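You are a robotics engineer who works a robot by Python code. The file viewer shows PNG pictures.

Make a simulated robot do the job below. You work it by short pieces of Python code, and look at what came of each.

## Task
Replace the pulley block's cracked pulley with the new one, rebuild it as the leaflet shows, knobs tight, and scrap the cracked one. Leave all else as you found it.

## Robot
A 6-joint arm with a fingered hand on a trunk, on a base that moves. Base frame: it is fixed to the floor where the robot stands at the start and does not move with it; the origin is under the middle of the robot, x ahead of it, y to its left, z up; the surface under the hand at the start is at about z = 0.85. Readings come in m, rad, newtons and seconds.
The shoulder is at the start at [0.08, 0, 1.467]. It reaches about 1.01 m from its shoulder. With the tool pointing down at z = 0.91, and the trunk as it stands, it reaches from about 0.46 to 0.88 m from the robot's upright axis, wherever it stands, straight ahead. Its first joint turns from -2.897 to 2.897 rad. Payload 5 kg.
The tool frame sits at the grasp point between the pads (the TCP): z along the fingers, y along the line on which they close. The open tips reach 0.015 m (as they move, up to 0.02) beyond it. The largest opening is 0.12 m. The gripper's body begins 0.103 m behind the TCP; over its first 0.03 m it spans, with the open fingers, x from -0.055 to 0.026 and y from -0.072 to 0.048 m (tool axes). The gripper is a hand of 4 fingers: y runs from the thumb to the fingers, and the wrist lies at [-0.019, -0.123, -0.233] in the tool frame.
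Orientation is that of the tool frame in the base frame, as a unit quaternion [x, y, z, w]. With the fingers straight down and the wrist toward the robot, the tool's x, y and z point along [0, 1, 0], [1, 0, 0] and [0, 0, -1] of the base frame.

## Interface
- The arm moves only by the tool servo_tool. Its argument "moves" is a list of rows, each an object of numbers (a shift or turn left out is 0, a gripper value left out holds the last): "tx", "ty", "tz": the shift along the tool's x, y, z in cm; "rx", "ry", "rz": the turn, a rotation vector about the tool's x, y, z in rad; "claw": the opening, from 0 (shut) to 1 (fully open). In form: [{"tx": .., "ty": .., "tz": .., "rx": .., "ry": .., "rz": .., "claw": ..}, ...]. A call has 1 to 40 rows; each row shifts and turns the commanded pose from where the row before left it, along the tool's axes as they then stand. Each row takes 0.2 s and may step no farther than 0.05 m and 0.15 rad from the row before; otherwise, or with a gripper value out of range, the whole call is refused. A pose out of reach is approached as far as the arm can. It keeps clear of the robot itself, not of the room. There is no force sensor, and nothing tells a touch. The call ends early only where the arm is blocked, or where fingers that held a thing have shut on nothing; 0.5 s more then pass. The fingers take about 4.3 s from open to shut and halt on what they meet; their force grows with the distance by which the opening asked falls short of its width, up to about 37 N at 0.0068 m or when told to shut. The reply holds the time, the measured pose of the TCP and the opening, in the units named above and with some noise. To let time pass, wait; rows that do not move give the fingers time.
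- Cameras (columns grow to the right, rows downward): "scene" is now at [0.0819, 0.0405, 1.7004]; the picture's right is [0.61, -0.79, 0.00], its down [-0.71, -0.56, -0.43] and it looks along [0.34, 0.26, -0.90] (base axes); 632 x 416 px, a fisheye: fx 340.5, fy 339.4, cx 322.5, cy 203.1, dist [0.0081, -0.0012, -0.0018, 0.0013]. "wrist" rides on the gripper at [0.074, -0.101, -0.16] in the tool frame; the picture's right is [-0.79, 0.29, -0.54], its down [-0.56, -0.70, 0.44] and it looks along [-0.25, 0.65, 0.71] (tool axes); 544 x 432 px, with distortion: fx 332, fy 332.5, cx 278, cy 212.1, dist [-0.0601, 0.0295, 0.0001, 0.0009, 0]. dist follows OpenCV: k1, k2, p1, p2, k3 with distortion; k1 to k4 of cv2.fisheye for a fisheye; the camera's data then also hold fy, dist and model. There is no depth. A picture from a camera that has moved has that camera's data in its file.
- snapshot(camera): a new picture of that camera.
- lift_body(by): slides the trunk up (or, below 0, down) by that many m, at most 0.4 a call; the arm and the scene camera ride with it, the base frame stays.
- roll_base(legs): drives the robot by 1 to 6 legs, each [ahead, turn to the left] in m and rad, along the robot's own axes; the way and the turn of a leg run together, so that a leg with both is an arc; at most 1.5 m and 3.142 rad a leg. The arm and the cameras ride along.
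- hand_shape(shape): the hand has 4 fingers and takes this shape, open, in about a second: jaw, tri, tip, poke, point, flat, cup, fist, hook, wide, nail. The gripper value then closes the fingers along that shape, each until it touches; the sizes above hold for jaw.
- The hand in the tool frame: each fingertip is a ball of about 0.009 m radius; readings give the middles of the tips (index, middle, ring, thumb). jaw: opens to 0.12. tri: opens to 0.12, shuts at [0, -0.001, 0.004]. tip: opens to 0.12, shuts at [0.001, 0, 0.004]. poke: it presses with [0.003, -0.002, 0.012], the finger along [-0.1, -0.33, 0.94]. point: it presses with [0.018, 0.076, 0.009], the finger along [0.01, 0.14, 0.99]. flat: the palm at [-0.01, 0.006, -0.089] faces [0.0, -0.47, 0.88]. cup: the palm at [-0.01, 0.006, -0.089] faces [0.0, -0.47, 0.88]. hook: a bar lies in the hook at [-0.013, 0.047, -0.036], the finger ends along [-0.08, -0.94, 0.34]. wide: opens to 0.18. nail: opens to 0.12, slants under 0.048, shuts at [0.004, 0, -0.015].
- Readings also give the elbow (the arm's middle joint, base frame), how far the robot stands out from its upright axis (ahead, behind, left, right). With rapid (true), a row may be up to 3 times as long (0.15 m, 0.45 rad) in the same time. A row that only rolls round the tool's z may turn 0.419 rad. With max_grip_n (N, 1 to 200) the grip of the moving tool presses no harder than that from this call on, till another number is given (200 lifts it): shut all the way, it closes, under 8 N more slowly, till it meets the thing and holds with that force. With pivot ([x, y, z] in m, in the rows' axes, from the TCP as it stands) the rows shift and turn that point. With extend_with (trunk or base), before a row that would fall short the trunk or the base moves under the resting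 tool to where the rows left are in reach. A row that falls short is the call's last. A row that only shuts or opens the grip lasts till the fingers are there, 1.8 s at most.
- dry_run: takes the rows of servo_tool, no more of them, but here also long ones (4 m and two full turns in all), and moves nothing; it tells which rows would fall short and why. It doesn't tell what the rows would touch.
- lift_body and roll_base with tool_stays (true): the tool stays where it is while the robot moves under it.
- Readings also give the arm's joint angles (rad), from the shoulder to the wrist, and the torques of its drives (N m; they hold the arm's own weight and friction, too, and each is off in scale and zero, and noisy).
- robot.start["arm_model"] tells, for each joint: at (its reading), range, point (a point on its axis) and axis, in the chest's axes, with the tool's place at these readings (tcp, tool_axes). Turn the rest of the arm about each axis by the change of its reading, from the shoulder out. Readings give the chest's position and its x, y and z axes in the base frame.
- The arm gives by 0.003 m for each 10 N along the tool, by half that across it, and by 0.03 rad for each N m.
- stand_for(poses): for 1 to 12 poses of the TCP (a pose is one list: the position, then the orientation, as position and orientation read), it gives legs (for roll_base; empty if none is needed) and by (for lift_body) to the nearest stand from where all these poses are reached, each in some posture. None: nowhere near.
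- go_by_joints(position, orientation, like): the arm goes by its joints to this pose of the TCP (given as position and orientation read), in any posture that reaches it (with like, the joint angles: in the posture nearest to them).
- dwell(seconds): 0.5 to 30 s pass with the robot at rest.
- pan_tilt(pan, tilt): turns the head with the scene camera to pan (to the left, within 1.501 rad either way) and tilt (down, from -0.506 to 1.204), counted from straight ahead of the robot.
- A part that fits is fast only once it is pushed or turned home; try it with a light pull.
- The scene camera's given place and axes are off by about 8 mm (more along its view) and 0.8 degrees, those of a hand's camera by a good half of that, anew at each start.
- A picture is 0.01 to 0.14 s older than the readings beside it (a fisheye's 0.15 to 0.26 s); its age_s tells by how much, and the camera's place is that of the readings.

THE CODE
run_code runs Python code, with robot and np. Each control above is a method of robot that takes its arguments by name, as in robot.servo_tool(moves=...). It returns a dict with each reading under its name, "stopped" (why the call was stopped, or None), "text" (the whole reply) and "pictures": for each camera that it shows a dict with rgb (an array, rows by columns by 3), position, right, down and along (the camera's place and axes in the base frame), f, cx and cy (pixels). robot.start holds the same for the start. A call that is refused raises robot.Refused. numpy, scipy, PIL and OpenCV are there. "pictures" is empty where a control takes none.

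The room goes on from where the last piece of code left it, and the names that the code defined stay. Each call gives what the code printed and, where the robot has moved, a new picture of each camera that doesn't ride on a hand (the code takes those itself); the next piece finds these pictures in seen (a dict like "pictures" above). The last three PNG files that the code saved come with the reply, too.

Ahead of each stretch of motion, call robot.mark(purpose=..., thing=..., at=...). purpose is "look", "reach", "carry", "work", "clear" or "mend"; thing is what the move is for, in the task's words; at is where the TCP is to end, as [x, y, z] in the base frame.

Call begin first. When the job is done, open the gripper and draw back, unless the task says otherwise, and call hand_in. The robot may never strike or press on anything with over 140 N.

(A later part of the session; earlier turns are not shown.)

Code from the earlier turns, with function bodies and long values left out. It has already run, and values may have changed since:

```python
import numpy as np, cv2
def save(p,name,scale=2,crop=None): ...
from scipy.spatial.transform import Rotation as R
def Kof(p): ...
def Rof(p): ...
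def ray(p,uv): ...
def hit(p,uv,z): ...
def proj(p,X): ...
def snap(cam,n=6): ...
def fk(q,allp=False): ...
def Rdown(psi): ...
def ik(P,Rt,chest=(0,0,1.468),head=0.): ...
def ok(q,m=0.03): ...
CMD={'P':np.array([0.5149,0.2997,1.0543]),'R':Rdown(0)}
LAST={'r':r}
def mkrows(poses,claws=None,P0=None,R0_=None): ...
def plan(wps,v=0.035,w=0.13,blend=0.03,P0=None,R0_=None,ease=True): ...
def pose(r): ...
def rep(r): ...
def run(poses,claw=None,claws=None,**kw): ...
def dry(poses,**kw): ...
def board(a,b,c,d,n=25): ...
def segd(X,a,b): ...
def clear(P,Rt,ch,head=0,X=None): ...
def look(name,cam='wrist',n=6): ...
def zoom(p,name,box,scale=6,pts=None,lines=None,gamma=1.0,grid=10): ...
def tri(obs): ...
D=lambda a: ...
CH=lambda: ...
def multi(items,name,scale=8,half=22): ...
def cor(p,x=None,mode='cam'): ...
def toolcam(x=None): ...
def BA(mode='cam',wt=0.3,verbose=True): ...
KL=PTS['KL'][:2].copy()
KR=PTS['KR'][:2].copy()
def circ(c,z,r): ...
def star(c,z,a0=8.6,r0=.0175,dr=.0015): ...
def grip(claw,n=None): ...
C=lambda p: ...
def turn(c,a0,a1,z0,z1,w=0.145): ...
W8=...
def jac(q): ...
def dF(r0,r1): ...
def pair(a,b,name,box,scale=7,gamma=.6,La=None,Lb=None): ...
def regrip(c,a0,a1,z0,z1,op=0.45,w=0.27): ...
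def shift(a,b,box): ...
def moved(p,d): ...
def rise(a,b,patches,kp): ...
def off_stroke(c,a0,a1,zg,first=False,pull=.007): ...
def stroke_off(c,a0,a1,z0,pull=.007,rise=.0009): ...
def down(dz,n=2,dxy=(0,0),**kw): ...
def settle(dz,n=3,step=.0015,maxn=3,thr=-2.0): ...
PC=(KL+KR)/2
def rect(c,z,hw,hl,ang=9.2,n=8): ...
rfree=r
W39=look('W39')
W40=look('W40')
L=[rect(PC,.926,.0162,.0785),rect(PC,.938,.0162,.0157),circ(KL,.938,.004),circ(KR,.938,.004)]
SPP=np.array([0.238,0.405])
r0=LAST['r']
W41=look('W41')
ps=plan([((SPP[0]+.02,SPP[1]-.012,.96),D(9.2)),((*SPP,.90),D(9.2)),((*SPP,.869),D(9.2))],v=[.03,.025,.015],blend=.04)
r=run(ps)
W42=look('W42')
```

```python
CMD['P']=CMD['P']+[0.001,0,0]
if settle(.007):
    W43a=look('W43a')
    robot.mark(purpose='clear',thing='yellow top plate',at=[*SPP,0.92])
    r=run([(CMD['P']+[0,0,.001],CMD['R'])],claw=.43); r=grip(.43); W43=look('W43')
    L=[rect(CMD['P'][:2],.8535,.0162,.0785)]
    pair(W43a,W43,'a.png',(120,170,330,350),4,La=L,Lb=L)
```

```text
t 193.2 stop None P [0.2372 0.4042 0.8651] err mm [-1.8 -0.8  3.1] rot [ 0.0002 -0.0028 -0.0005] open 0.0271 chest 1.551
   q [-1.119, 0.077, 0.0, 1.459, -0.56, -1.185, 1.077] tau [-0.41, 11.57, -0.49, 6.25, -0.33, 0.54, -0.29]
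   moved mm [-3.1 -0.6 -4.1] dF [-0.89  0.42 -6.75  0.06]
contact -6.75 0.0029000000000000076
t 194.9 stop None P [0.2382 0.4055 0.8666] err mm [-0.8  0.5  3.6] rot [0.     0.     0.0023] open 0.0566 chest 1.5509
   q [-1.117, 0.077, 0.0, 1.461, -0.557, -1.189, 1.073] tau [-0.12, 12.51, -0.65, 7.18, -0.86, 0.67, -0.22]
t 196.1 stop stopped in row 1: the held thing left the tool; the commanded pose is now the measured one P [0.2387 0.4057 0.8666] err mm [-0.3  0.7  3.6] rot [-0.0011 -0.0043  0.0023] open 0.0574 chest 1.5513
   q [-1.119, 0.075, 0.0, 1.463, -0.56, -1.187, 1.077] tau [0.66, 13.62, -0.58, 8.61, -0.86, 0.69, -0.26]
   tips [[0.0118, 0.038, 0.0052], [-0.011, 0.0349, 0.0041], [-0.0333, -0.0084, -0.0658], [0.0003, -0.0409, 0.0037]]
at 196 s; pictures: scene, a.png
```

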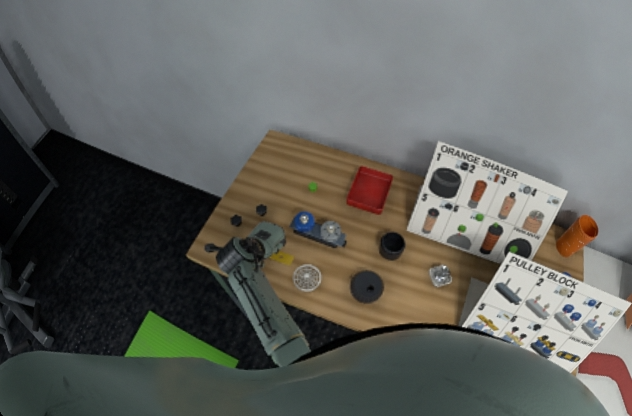

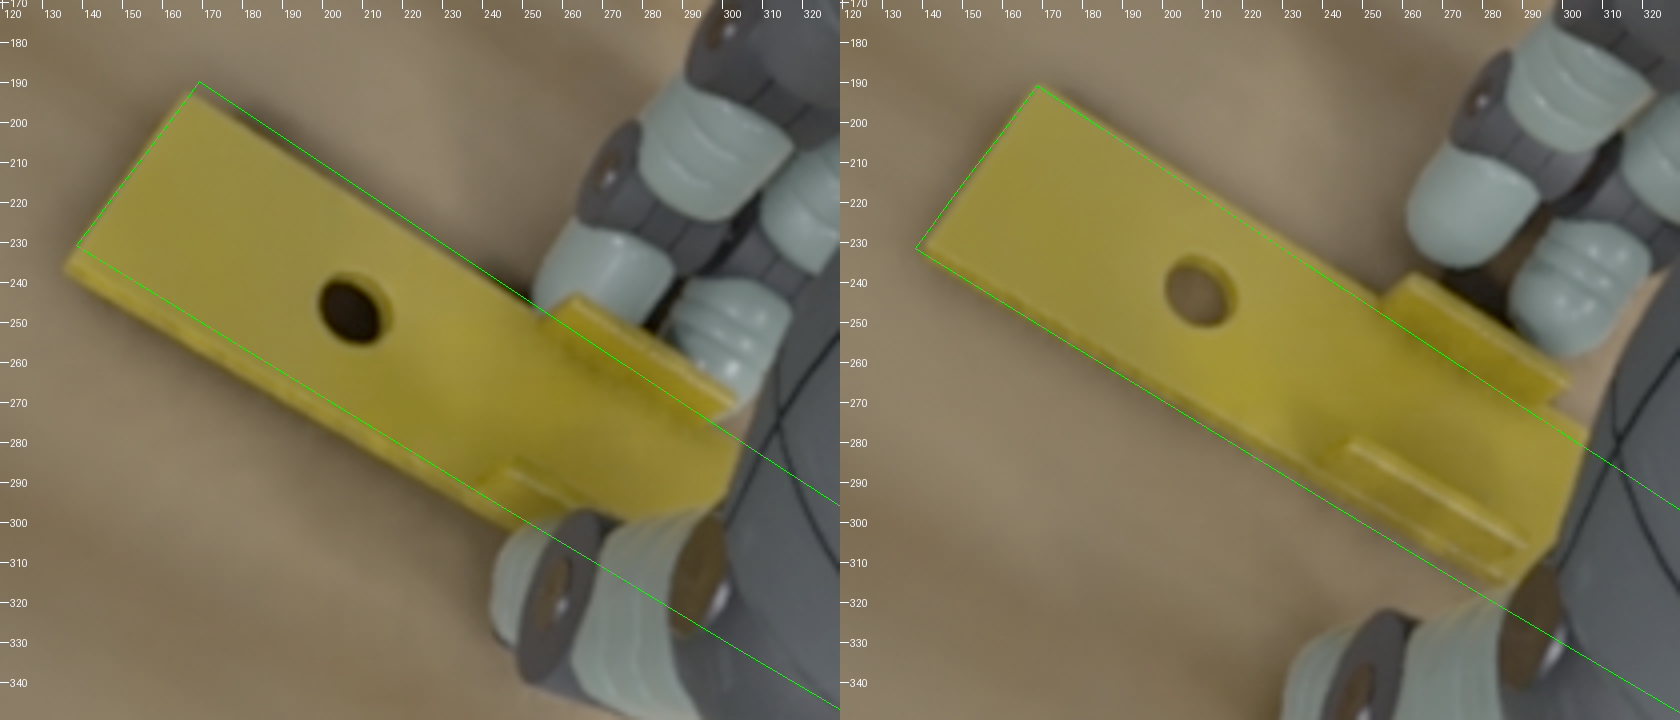

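```python
CMD['P']=np.array([0.2385,0.4056,0.8663]); CMD['R']=R.from_rotvec([-.0005,-.002,.002]).as_matrix()@CMD['R']
robot.mark(purpose='reach',thing='upper spacer on the cracked pulley',at=[*KR,0.924])
r=run(plan([((0.24,0.405,.925),D(9.2)),((0.30,0.35,.968),D(14)),((*KR,.964),D(20))],v=[.02,.035,.03]),claw=.36)
W44=look('W44'); S44=look('S44','scene')
L=[circ(c,z,rr) for c in (KL,KR) for z,rr in((.938,.004),(.9225,.010),(.908,.010),(.908,.0285),(.886,.0285))]
zoom(cor(W44,None,'tcp'),'a.png',(60,185,300,360),6,lines=L,gamma=.7); save(W44,'w.png',2)
```

```text
t 198.7 stop None P [0.3815 0.2734 0.9638] err mm [ 0.5753 -0.5494 -0.2   ] rot [ 0.0023  0.0033 -0.0009] open 0.0432 chest 1.5513
   q [-0.572, 0.042, 0.0, 1.791, -0.14, -1.203, 0.234] tau [-0.28, 13.29, -1.17, 9.52, -0.17, 1.58, -0.12]
at 199 s; pictures: scene, a.png, w.png
```

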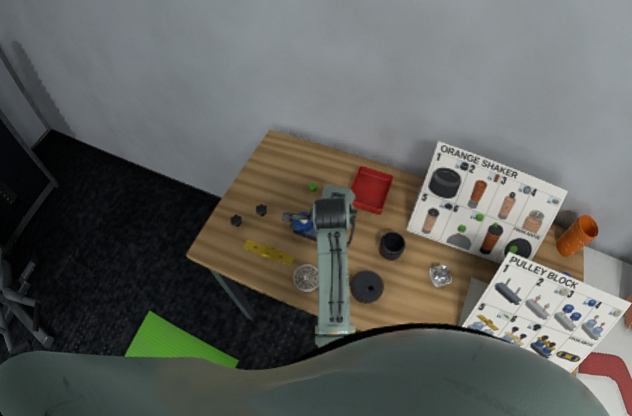

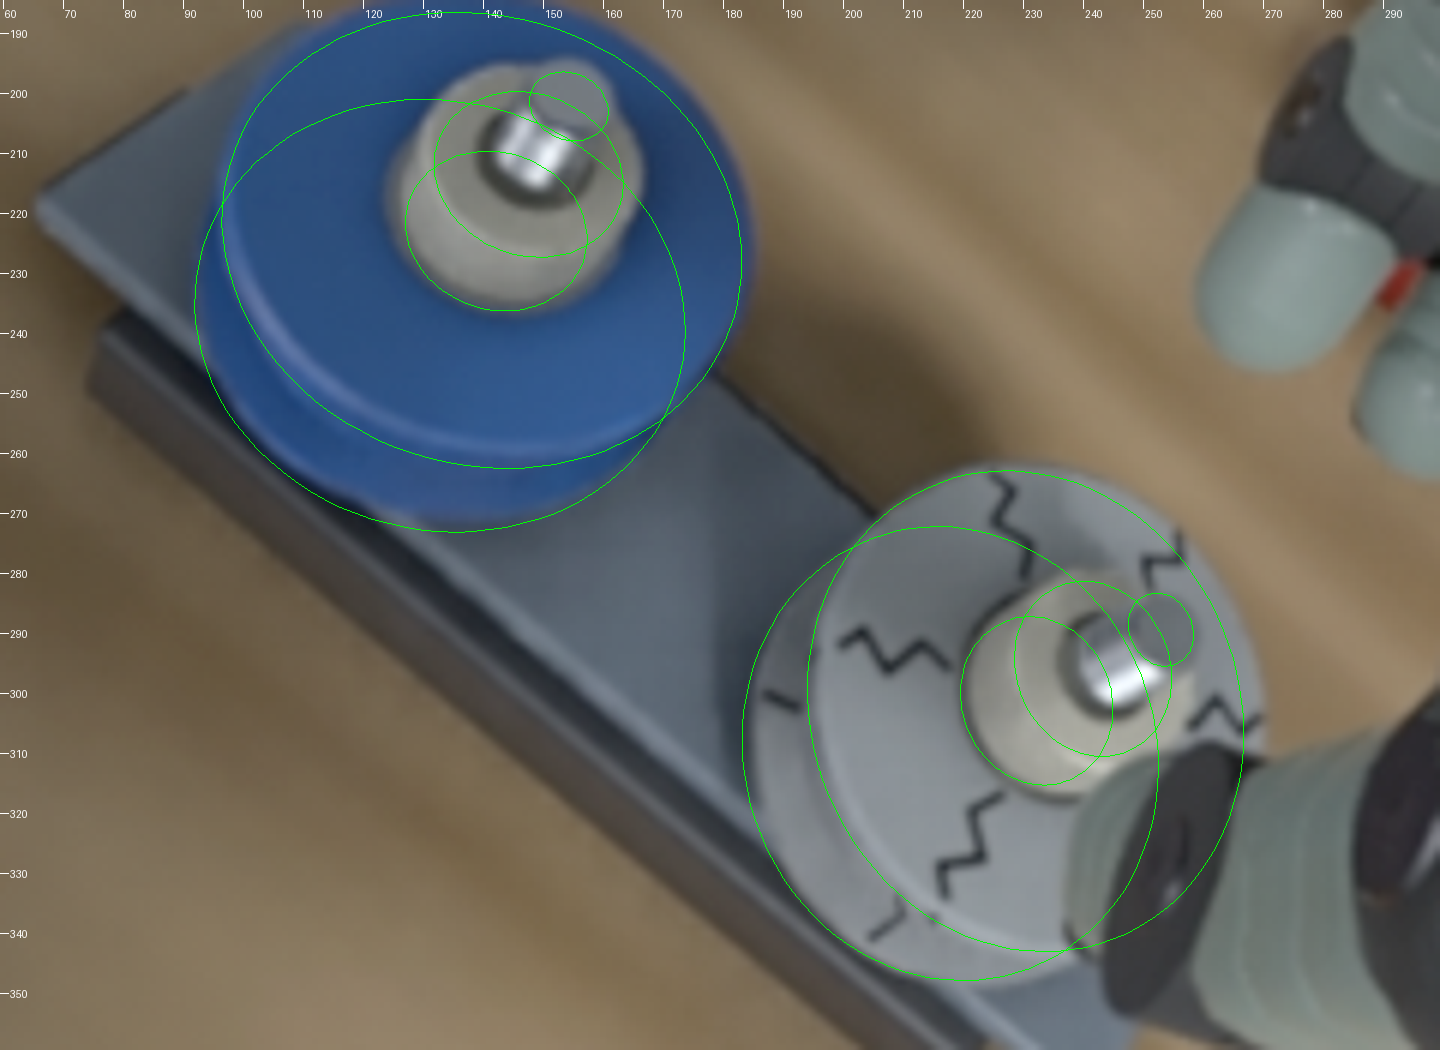

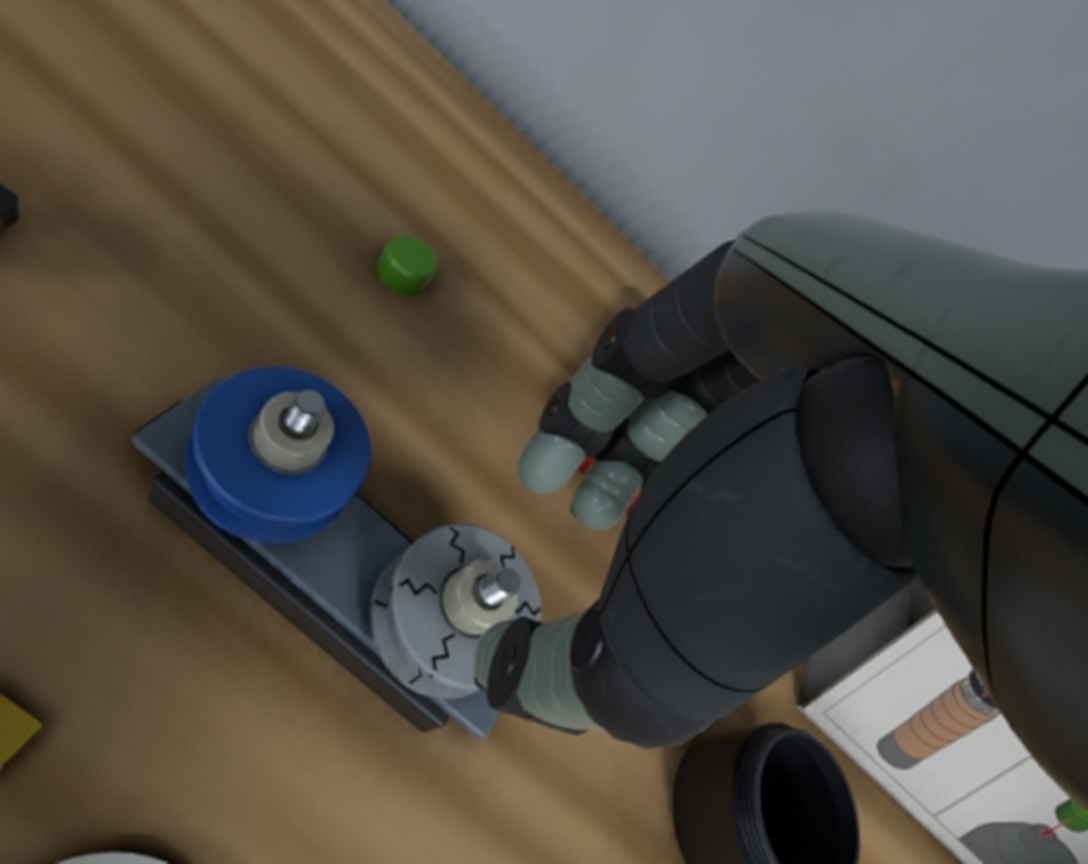

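```python
def DT(a,t=-.04): return D(a)@R.from_rotvec([t,0,0]).as_matrix()
print(hit(cor(W44,None,'tcp'),(253.3,289.3),.938),hit(cor(W44,None,'tcp'),(154.6,201.2),.938),hit(cor(W44,None,'tcp'),(243.7,295),.9235))
r=run(plan([((KR[0]+.0003,KR[1]-.0003,.931),DT(20))],v=.01),claw=.27); rfree=r; print(r['fingertips'])
W45=look('W45')
L=[circ(KR,z,rr) for z,rr in((.938,.004),(.9235,.0115),(.911,.0115),(.911,.0285))]
zoom(cor(W45,None,'tcp'),'a.png',(200,225,320,350),8,lines=L,gamma=.7)
```

```text
[0.3811 0.2739 0.938 ] [0.3678 0.3562 0.938 ] [0.3817 0.2736 0.9235]
t 200.2 stop None P [0.3818 0.2738 0.9296] err mm [ 0.5753  0.1506 -1.4   ] rot [-0.      0.0012 -0.0036] open 0.0316 chest 1.5513
   q [-0.579, 0.012, 0.0, 1.712, -0.164, -1.058, 0.262] tau [0.35, 12.62, -0.4, 9.91, -0.25, 1.6, -0.21]
[[0.0112, 0.0247, 0.0054], [-0.011, 0.0252, 0.0056], [-0.0333, -0.0082, -0.0649], [0.0001, -0.027, 0.0034]]
at 200 s; pictures: scene, a.png
```

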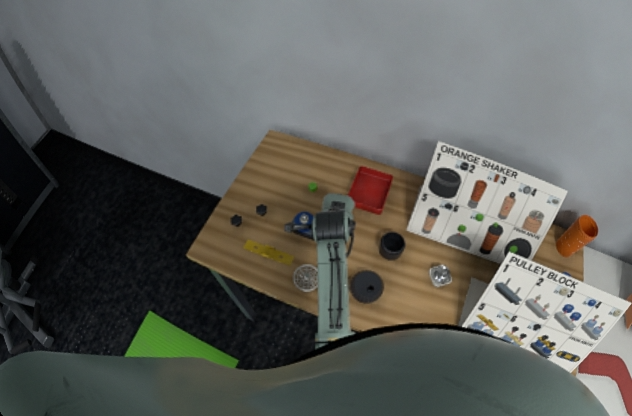

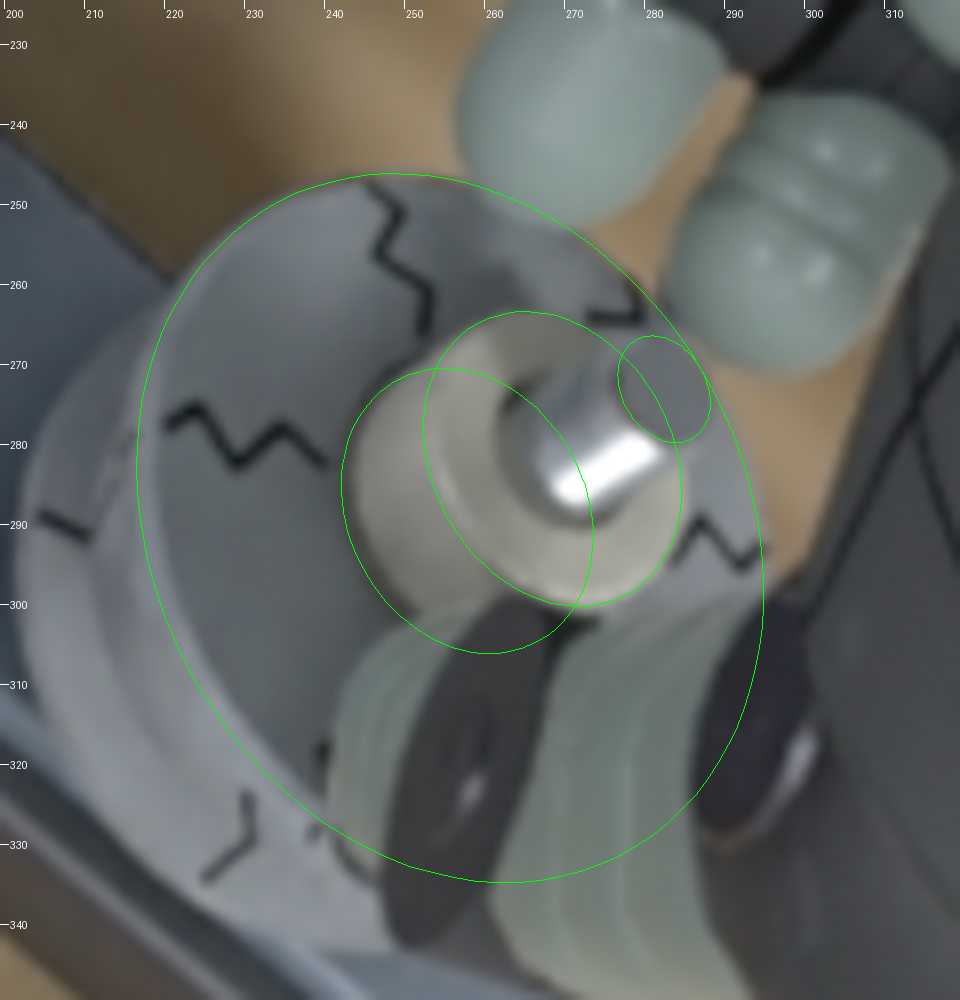

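```python
CMD['P']=CMD['P']+[0.0003,0,-0.001]
r=down(.0048,2)
r0=r; r=grip(0,9); print(dF(r0,r))
W46=look('W46')
zoom(cor(W46,None,'tcp'),'a.png',(200,225,320,350),8,lines=L,gamma=.7)
```

```text
t 200.8 stop None P [0.3823 0.273  0.9256] err mm [ 0.7753 -0.6494  0.4   ] rot [-0.      0.0012 -0.0036] open 0.0329 chest 1.5514
   q [-0.579, 0.01, 0.0, 1.7, -0.166, -1.044, 0.265] tau [0.03, 11.87, -0.69, 8.16, -0.16, 1.32, -0.15]
   moved mm [ 0.5 -0.8 -4. ] dF [ 0.99  1.09 -4.05 -0.08]
t 202.5 stop None P [0.3825 0.2733 0.9261] err mm [ 0.9753 -0.3494  0.9   ] rot [ 0.0016  0.0001 -0.0036] open 0.0147 chest 1.5513
   q [-0.579, 0.012, 0.0, 1.7, -0.166, -1.045, 0.265] tau [0.74, 10.37, -0.79, 8.35, -0.09, 0.79, -0.32]
   tips [[0.0108, 0.0122, 0.0048], [-0.0119, 0.0127, 0.005], [-0.0328, -0.0086, -0.0715], [-0.0012, -0.0251, 0.0045]]
[-2.91 -2.21  1.9   0.11]
at 203 s; pictures: scene, a.png
```

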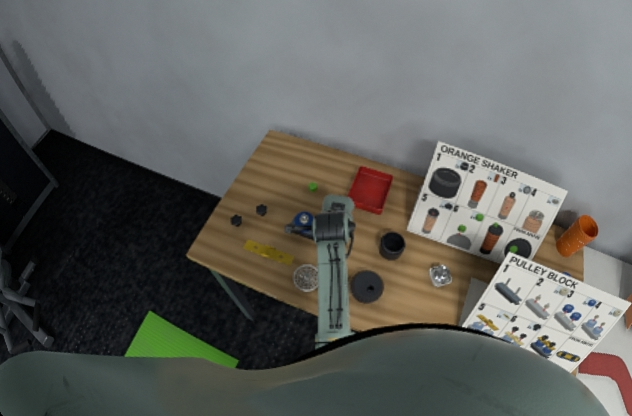

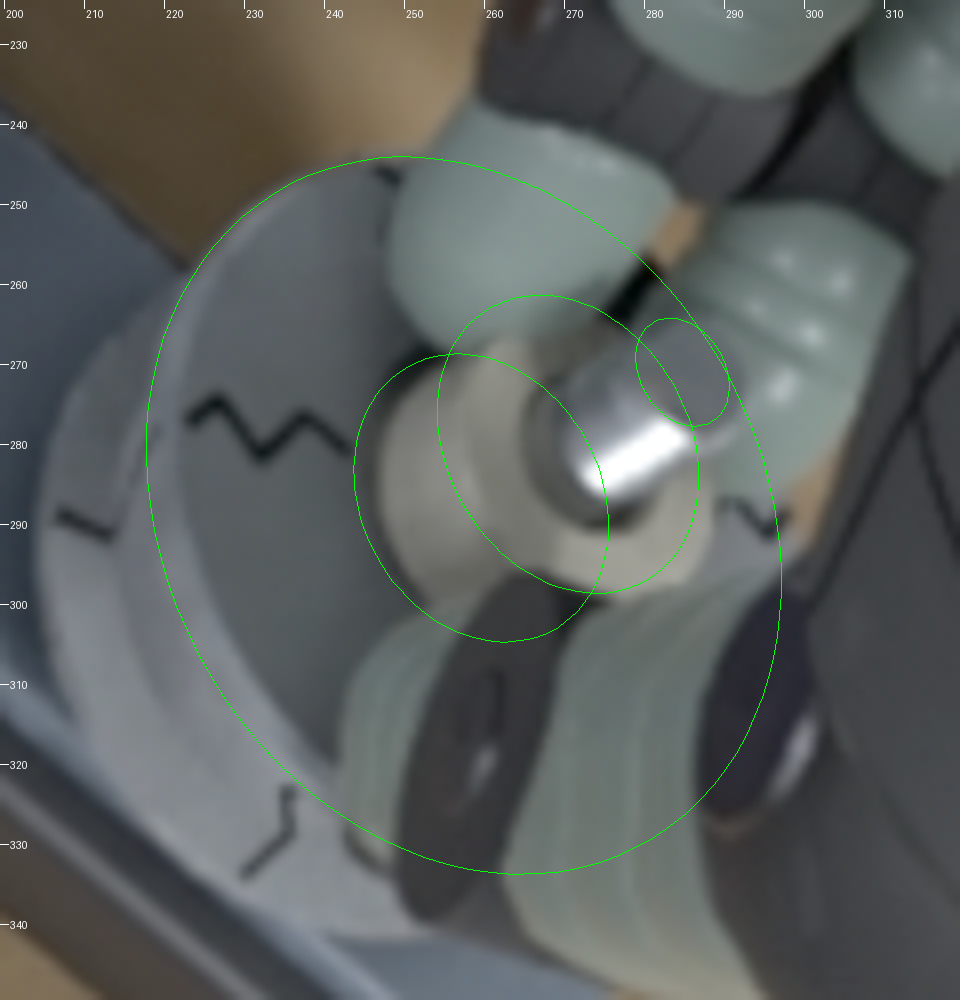

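```python
r0=LAST['r']
r=run([(CMD['P']+[0,0,.0012],DT(20,-.025))]*4,claw=0); print(r['fingertips'],dF(rfree,r))
W47=look('W47')
zoom(cor(W47,None,'tcp'),'a.png',(200,225,320,350),8,lines=L,gamma=.7)
```

```text
t 203.5 stop None P [0.3817 0.2734 0.9267] err mm [ 0.1753 -0.2494  0.3   ] rot [ 0.0053 -0.0057 -0.0036] open 0.0133 chest 1.5513
   q [-0.579, 0.016, 0.0, 1.7, -0.164, -1.056, 0.265] tau [-0.34, 10.21, -0.59, 8.49, -0.01, 0.89, -0.19]
[[0.0119, 0.0116, 0.0057], [-0.0119, 0.0127, 0.005], [-0.0331, -0.0053, -0.0779], [-0.0012, -0.0251, 0.0045]] [-2.27 -0.15 -2.12 -0.06]
at 204 s; pictures: scene, a.png
```

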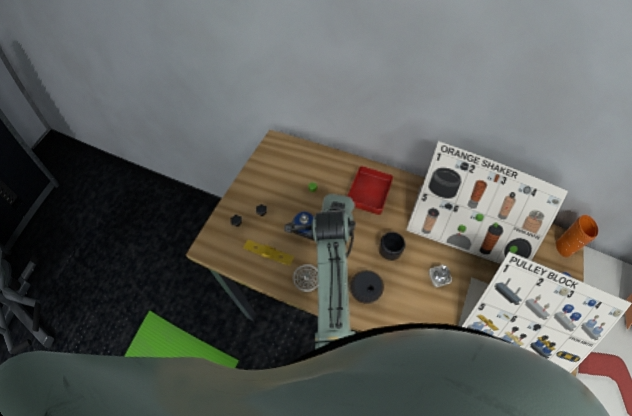

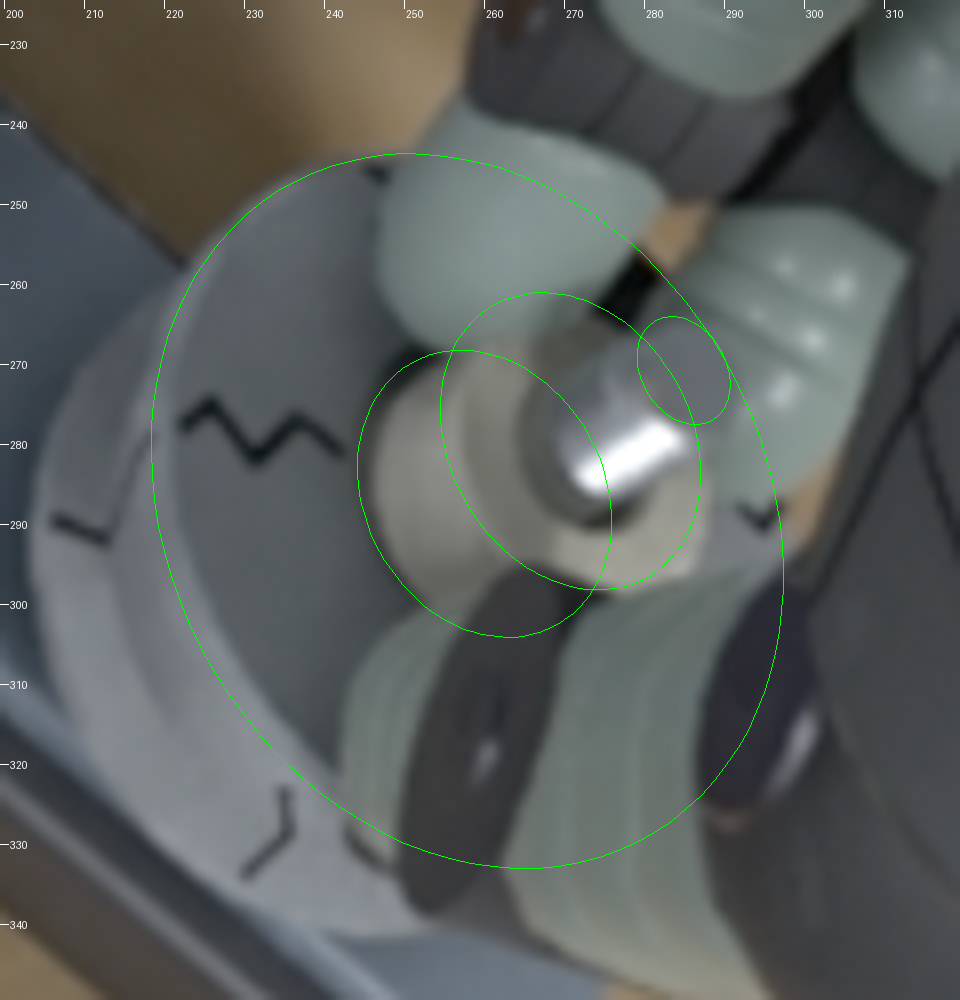

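```python
r=run([(CMD['P']+[0,0,.001],DT(20,0))]*4,claw=0); print(r['fingertips'],dF(rfree,r))
W48=look('W48')
zoom(cor(W48,None,'tcp'),'a.png',(200,225,320,350),8,lines=L,gamma=.7)
```

```text
t 204.4 stop None P [0.3812 0.2745 0.926 ] err mm [-0.3247  0.8506 -1.4   ] rot [-0.0018 -0.0061 -0.0037] open 0.0131 chest 1.5513
   q [-0.578, 0.031, 0.0, 1.695, -0.161, -1.093, 0.257] tau [0.15, 12.15, -0.84, 9.89, -0.12, 0.87, -0.29]
[[0.0119, 0.0116, 0.0057], [-0.0119, 0.0127, 0.005], [-0.0331, -0.0053, -0.0779], [0.0003, -0.0245, 0.0043]] [-3.7  -1.79  2.43  0.02]
at 204 s; pictures: scene, a.png
```

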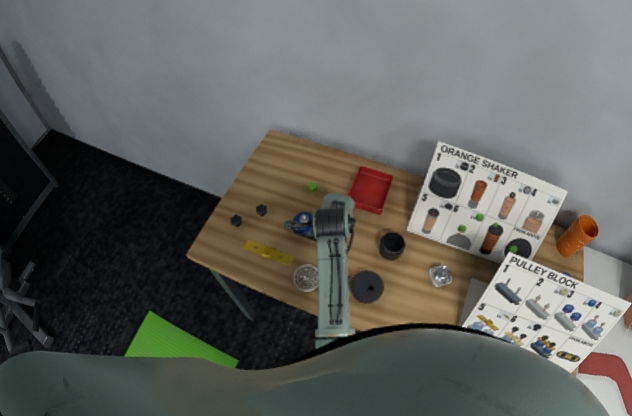

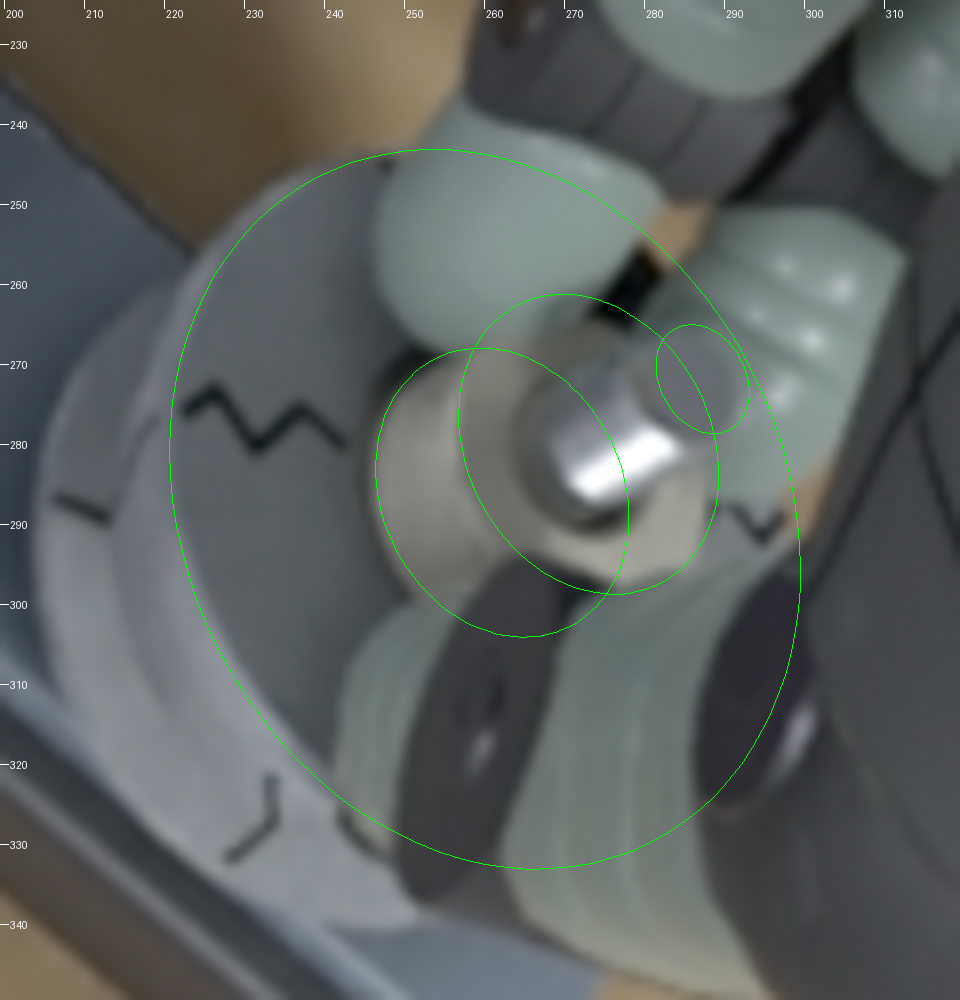

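```python
robot.mark(purpose='mend',thing='grip on the upper spacer',at=[*KR,0.927])
r=run([(CMD['P']+[0,0,-.0006],DT(20,-.01))],claw=.26); print(r['fingertips'],dF(rfree,r))
W49=look('W49')
zoom(cor(W49,None,'tcp'),'a.png',(200,225,320,350),8,lines=L,gamma=.7)
```

```text
t 205.1 stop None P [0.3812 0.2741 0.926 ] err mm [-0.3247  0.4506 -0.8   ] rot [-0.0005 -0.0073 -0.0037] open 0.0154 chest 1.5514
   q [-0.576, 0.026, 0.0, 1.696, -0.161, -1.08, 0.258] tau [0.13, 11.11, -0.65, 8.62, -0.27, 1.01, -0.18]
[[0.0126, 0.0128, 0.0052], [-0.0104, 0.0137, 0.0057], [-0.0331, -0.0053, -0.0779], [-0.0003, -0.0254, 0.003]] [-1.14 -0.59 -1.94 -0.1 ]
at 205 s; pictures: scene, a.png
```

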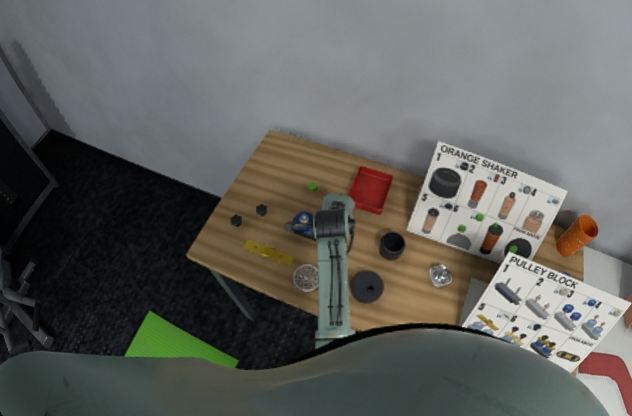

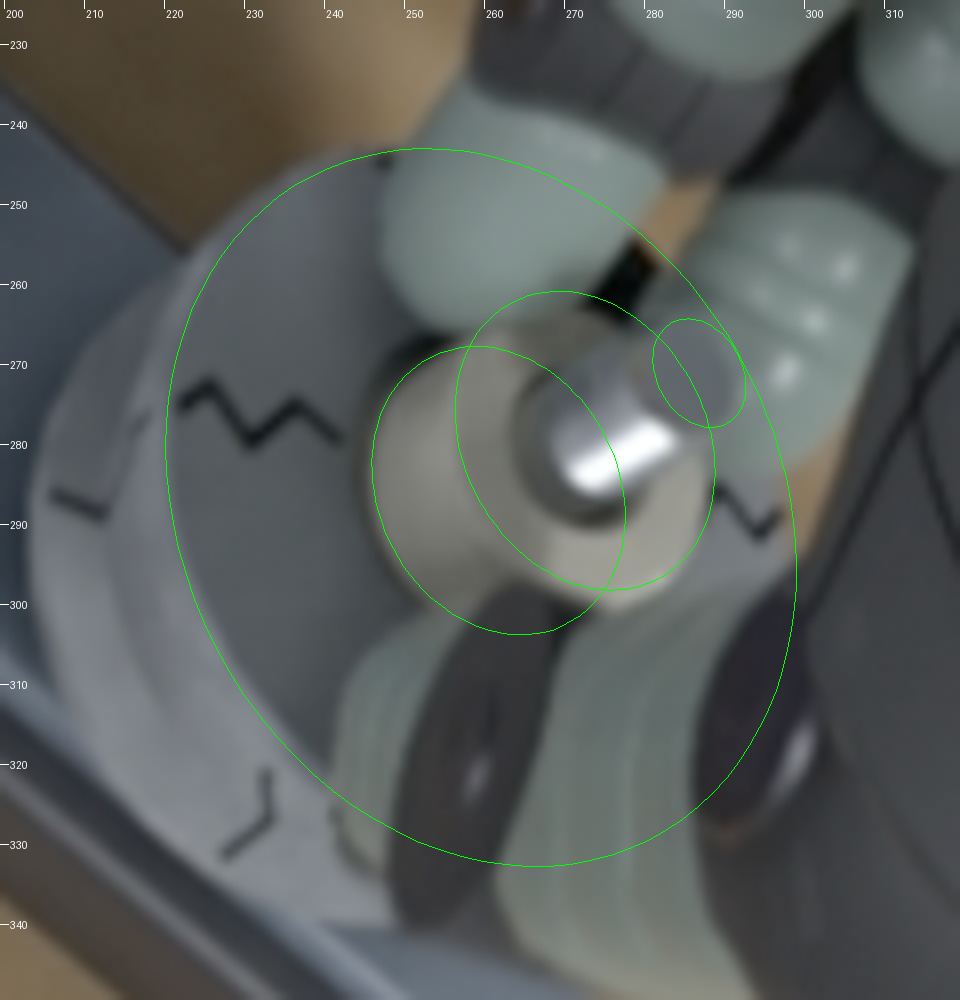

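```python
r=run([(CMD['P']+[0,0,.0006],DT(20,-.01))]*2); print(r['fingertips'],dF(rfree,r))
W49=look('W49')
zoom(cor(W49,None,'tcp'),'a.png',(200,225,320,350),8,lines=L,gamma=.7)
```

```text
t 206.1 stop None P [0.3814 0.2739 0.9263] err mm [-0.1247  0.2506 -1.1   ] rot [-0.0009 -0.0045 -0.0037] open 0.0334 chest 1.5513
   q [-0.576, 0.024, 0.0, 1.698, -0.161, -1.08, 0.258] tau [0.28, 13.0, -0.88, 10.18, -0.08, 1.44, -0.18]
[[0.0107, 0.0259, 0.0041], [-0.0112, 0.0247, 0.0046], [-0.033, -0.0091, -0.0658], [0.0005, -0.0265, 0.0033]] [-1.38 -0.2   1.44 -0.04]
at 206 s; pictures: scene, a.png
```

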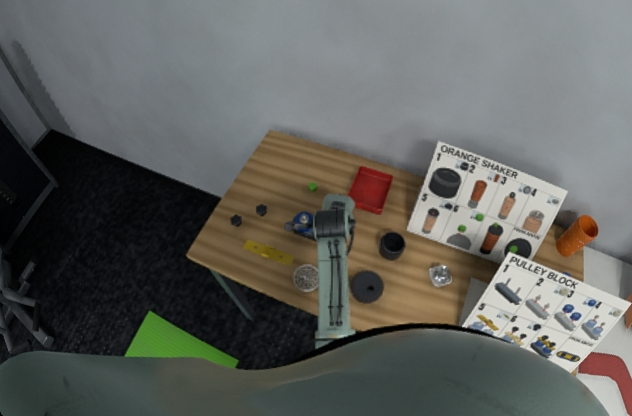

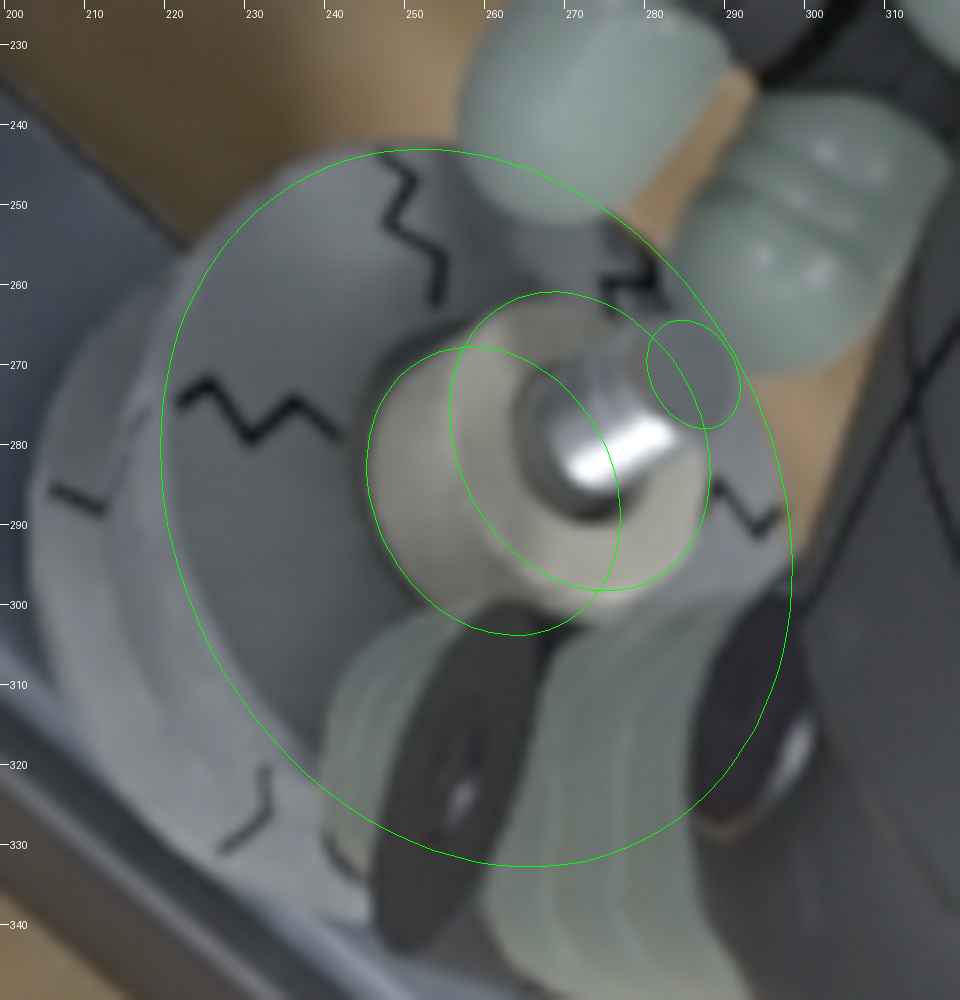

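```python
rfree=LAST['r']; r=grip(0,9); print(dF(rfree,r))
W50=look('W50')
zoom(cor(W50,None,'tcp'),'a.png',(200,225,320,350),8,lines=L,gamma=.7)
```

```text
t 208.2 stop None P [0.3817 0.2735 0.9267] err mm [ 0.1753 -0.1494 -0.7   ] rot [-0.0009 -0.0045 -0.0037] open 0.0133 chest 1.5513
   q [-0.576, 0.026, 0.0, 1.696, -0.161, -1.08, 0.258] tau [-0.05, 11.95, -0.99, 8.73, -0.03, 0.92, -0.24]
   tips [[0.0108, 0.0124, 0.0053], [-0.0121, 0.0122, 0.0051], [-0.0338, -0.0078, -0.073], [-0.0001, -0.0204, 0.0025]]
[-0.68 -0.18 -2.36  0.03]
at 208 s; pictures: scene, a.png
```

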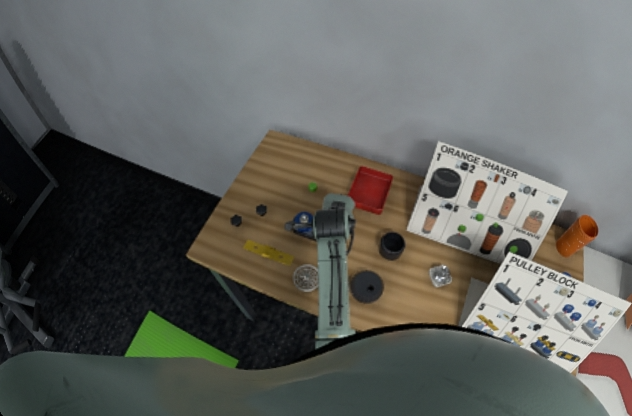

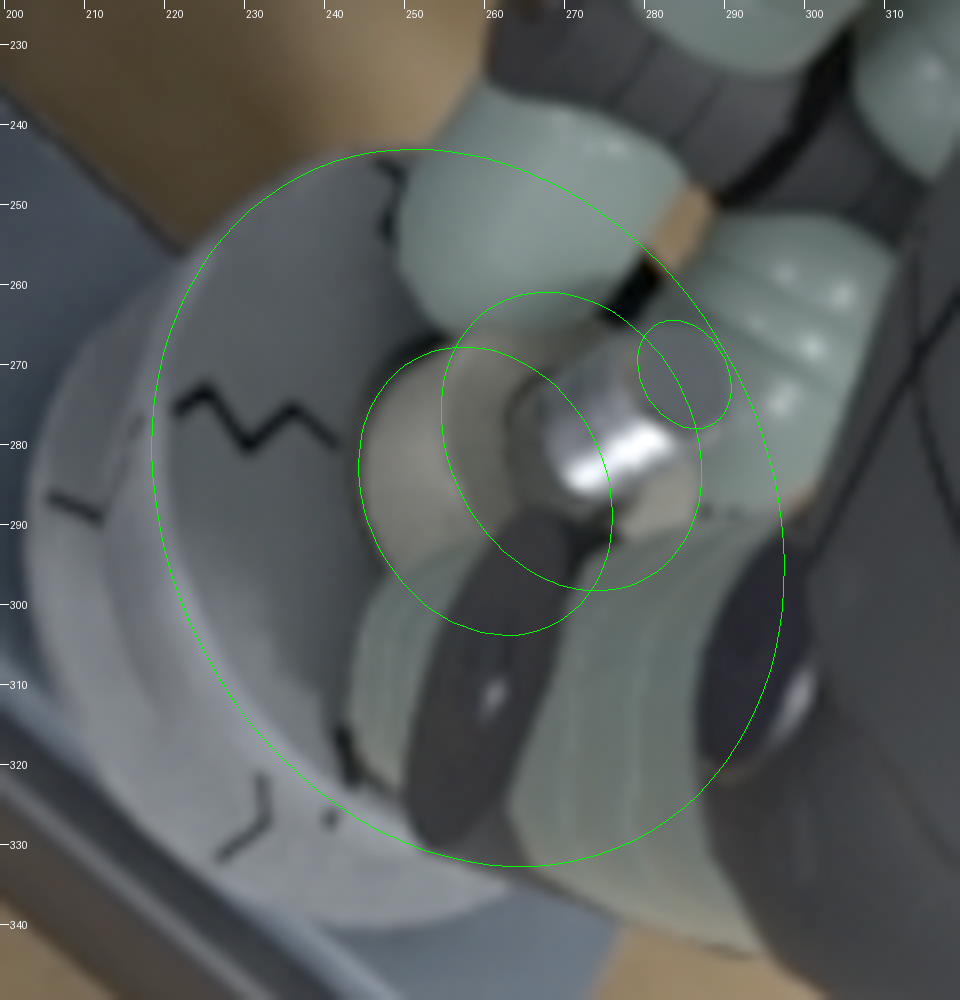

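```python
SPS=np.array([0.43,0.475])
robot.mark(purpose='carry',thing='upper spacer, to the table',at=[*SPS,0.866])
r=run(plan([(CMD['P']+[0,0,.02],CMD['R'])],v=.005)); print(r['fingertips'],dF(rfree,r))
W51=look('W51')
pair(W50,W51,'a.png',(215,225,320,340),7,gamma=.7)
```

```text
t 209.7 stop None P [0.3819 0.2744 0.9451] err mm [ 0.3753  0.7506 -2.3   ] rot [-0.0005 -0.0073 -0.0037] open 0.0132 chest 1.5517
   q [-0.579, 0.026, 0.0, 1.752, -0.159, -1.136, 0.251] tau [-0.72, 12.3, -0.57, 9.46, 0.3, 0.7, -0.13]
[[0.0108, 0.0124, 0.0053], [-0.0111, 0.012, 0.005], [-0.0333, -0.0048, -0.078], [-0.0001, -0.0204, 0.0025]] [-3.44 -0.18  0.38 -0.07]
at 210 s; pictures: scene, a.png
```

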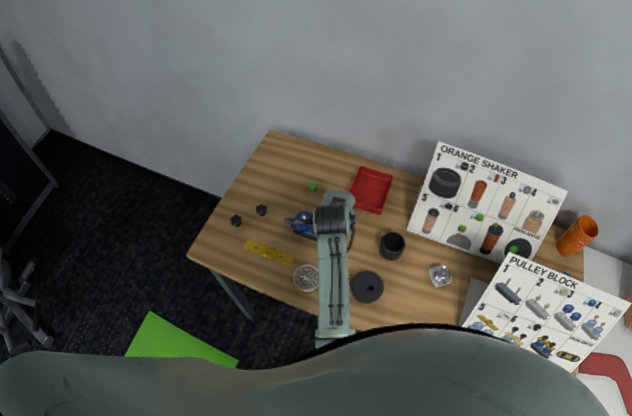

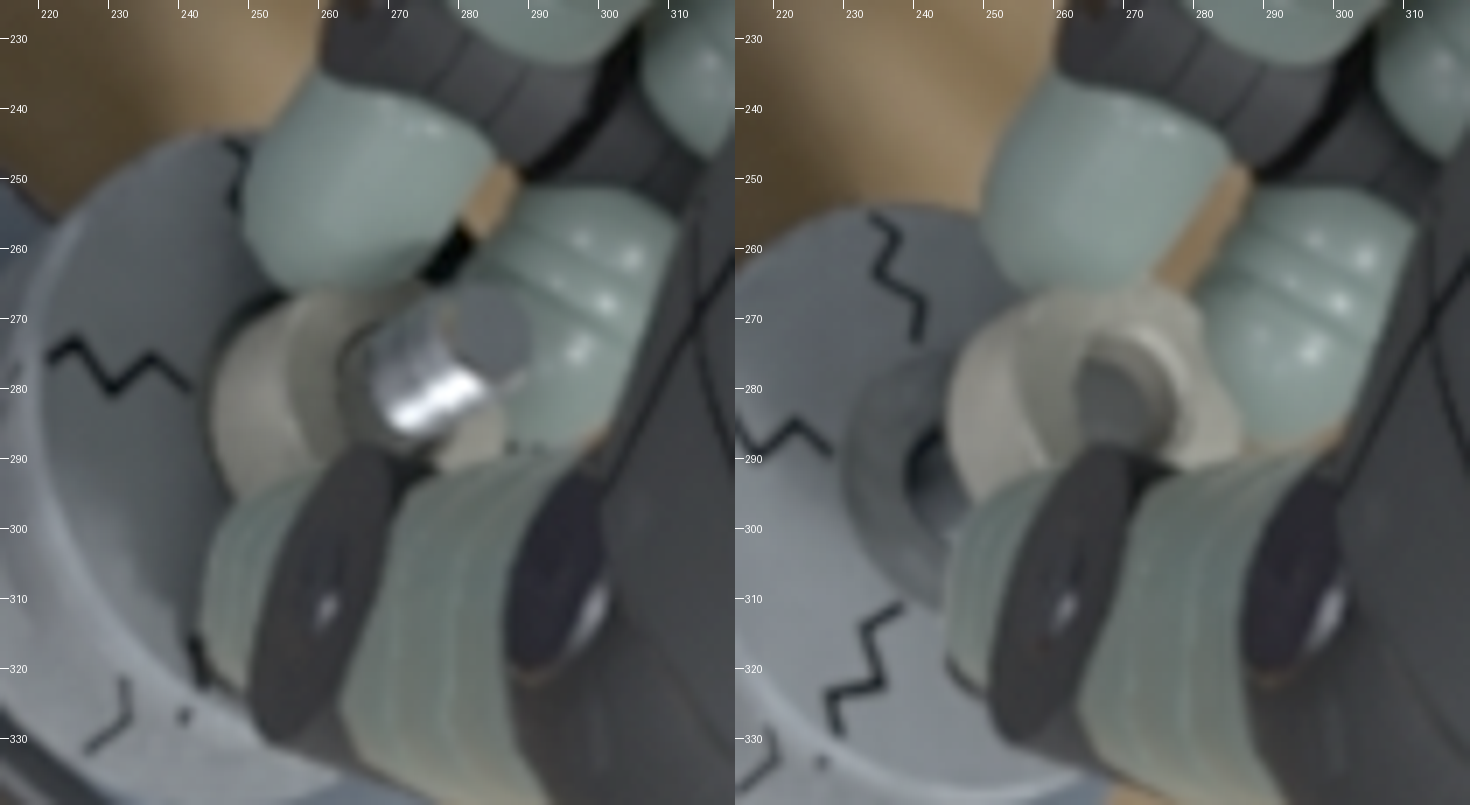

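```python
r=run(plan([(CMD['P']+[0.0008,0.0002,.005],CMD['R']),(CMD['P']+[0.001,0.0002,.022],CMD['R'])],v=.006)); print(r['fingertips'],dF(rfree,r))
W52=look('W52')
pair(W51,W52,'a.png',(205,225,320,340),7,gamma=.7)
```

```text
t 210.9 stop None P [0.3813 0.2746 0.9686] err mm [-1.2247  0.7506 -0.8   ] rot [-0.0005 -0.0073 -0.0037] open 0.0139 chest 1.5509
   q [-0.578, 0.035, 0.0, 1.81, -0.152, -1.201, 0.237] tau [0.61, 13.87, -0.71, 9.34, -0.06, 1.48, -0.2]
[[0.0124, 0.0117, 0.0049], [-0.0127, 0.0113, 0.0055], [-0.0333, -0.0048, -0.078], [-0.0006, -0.0217, 0.0024]] [ 1.49  0.65 -1.79  0.02]
at 211 s; pictures: scene, a.png
```

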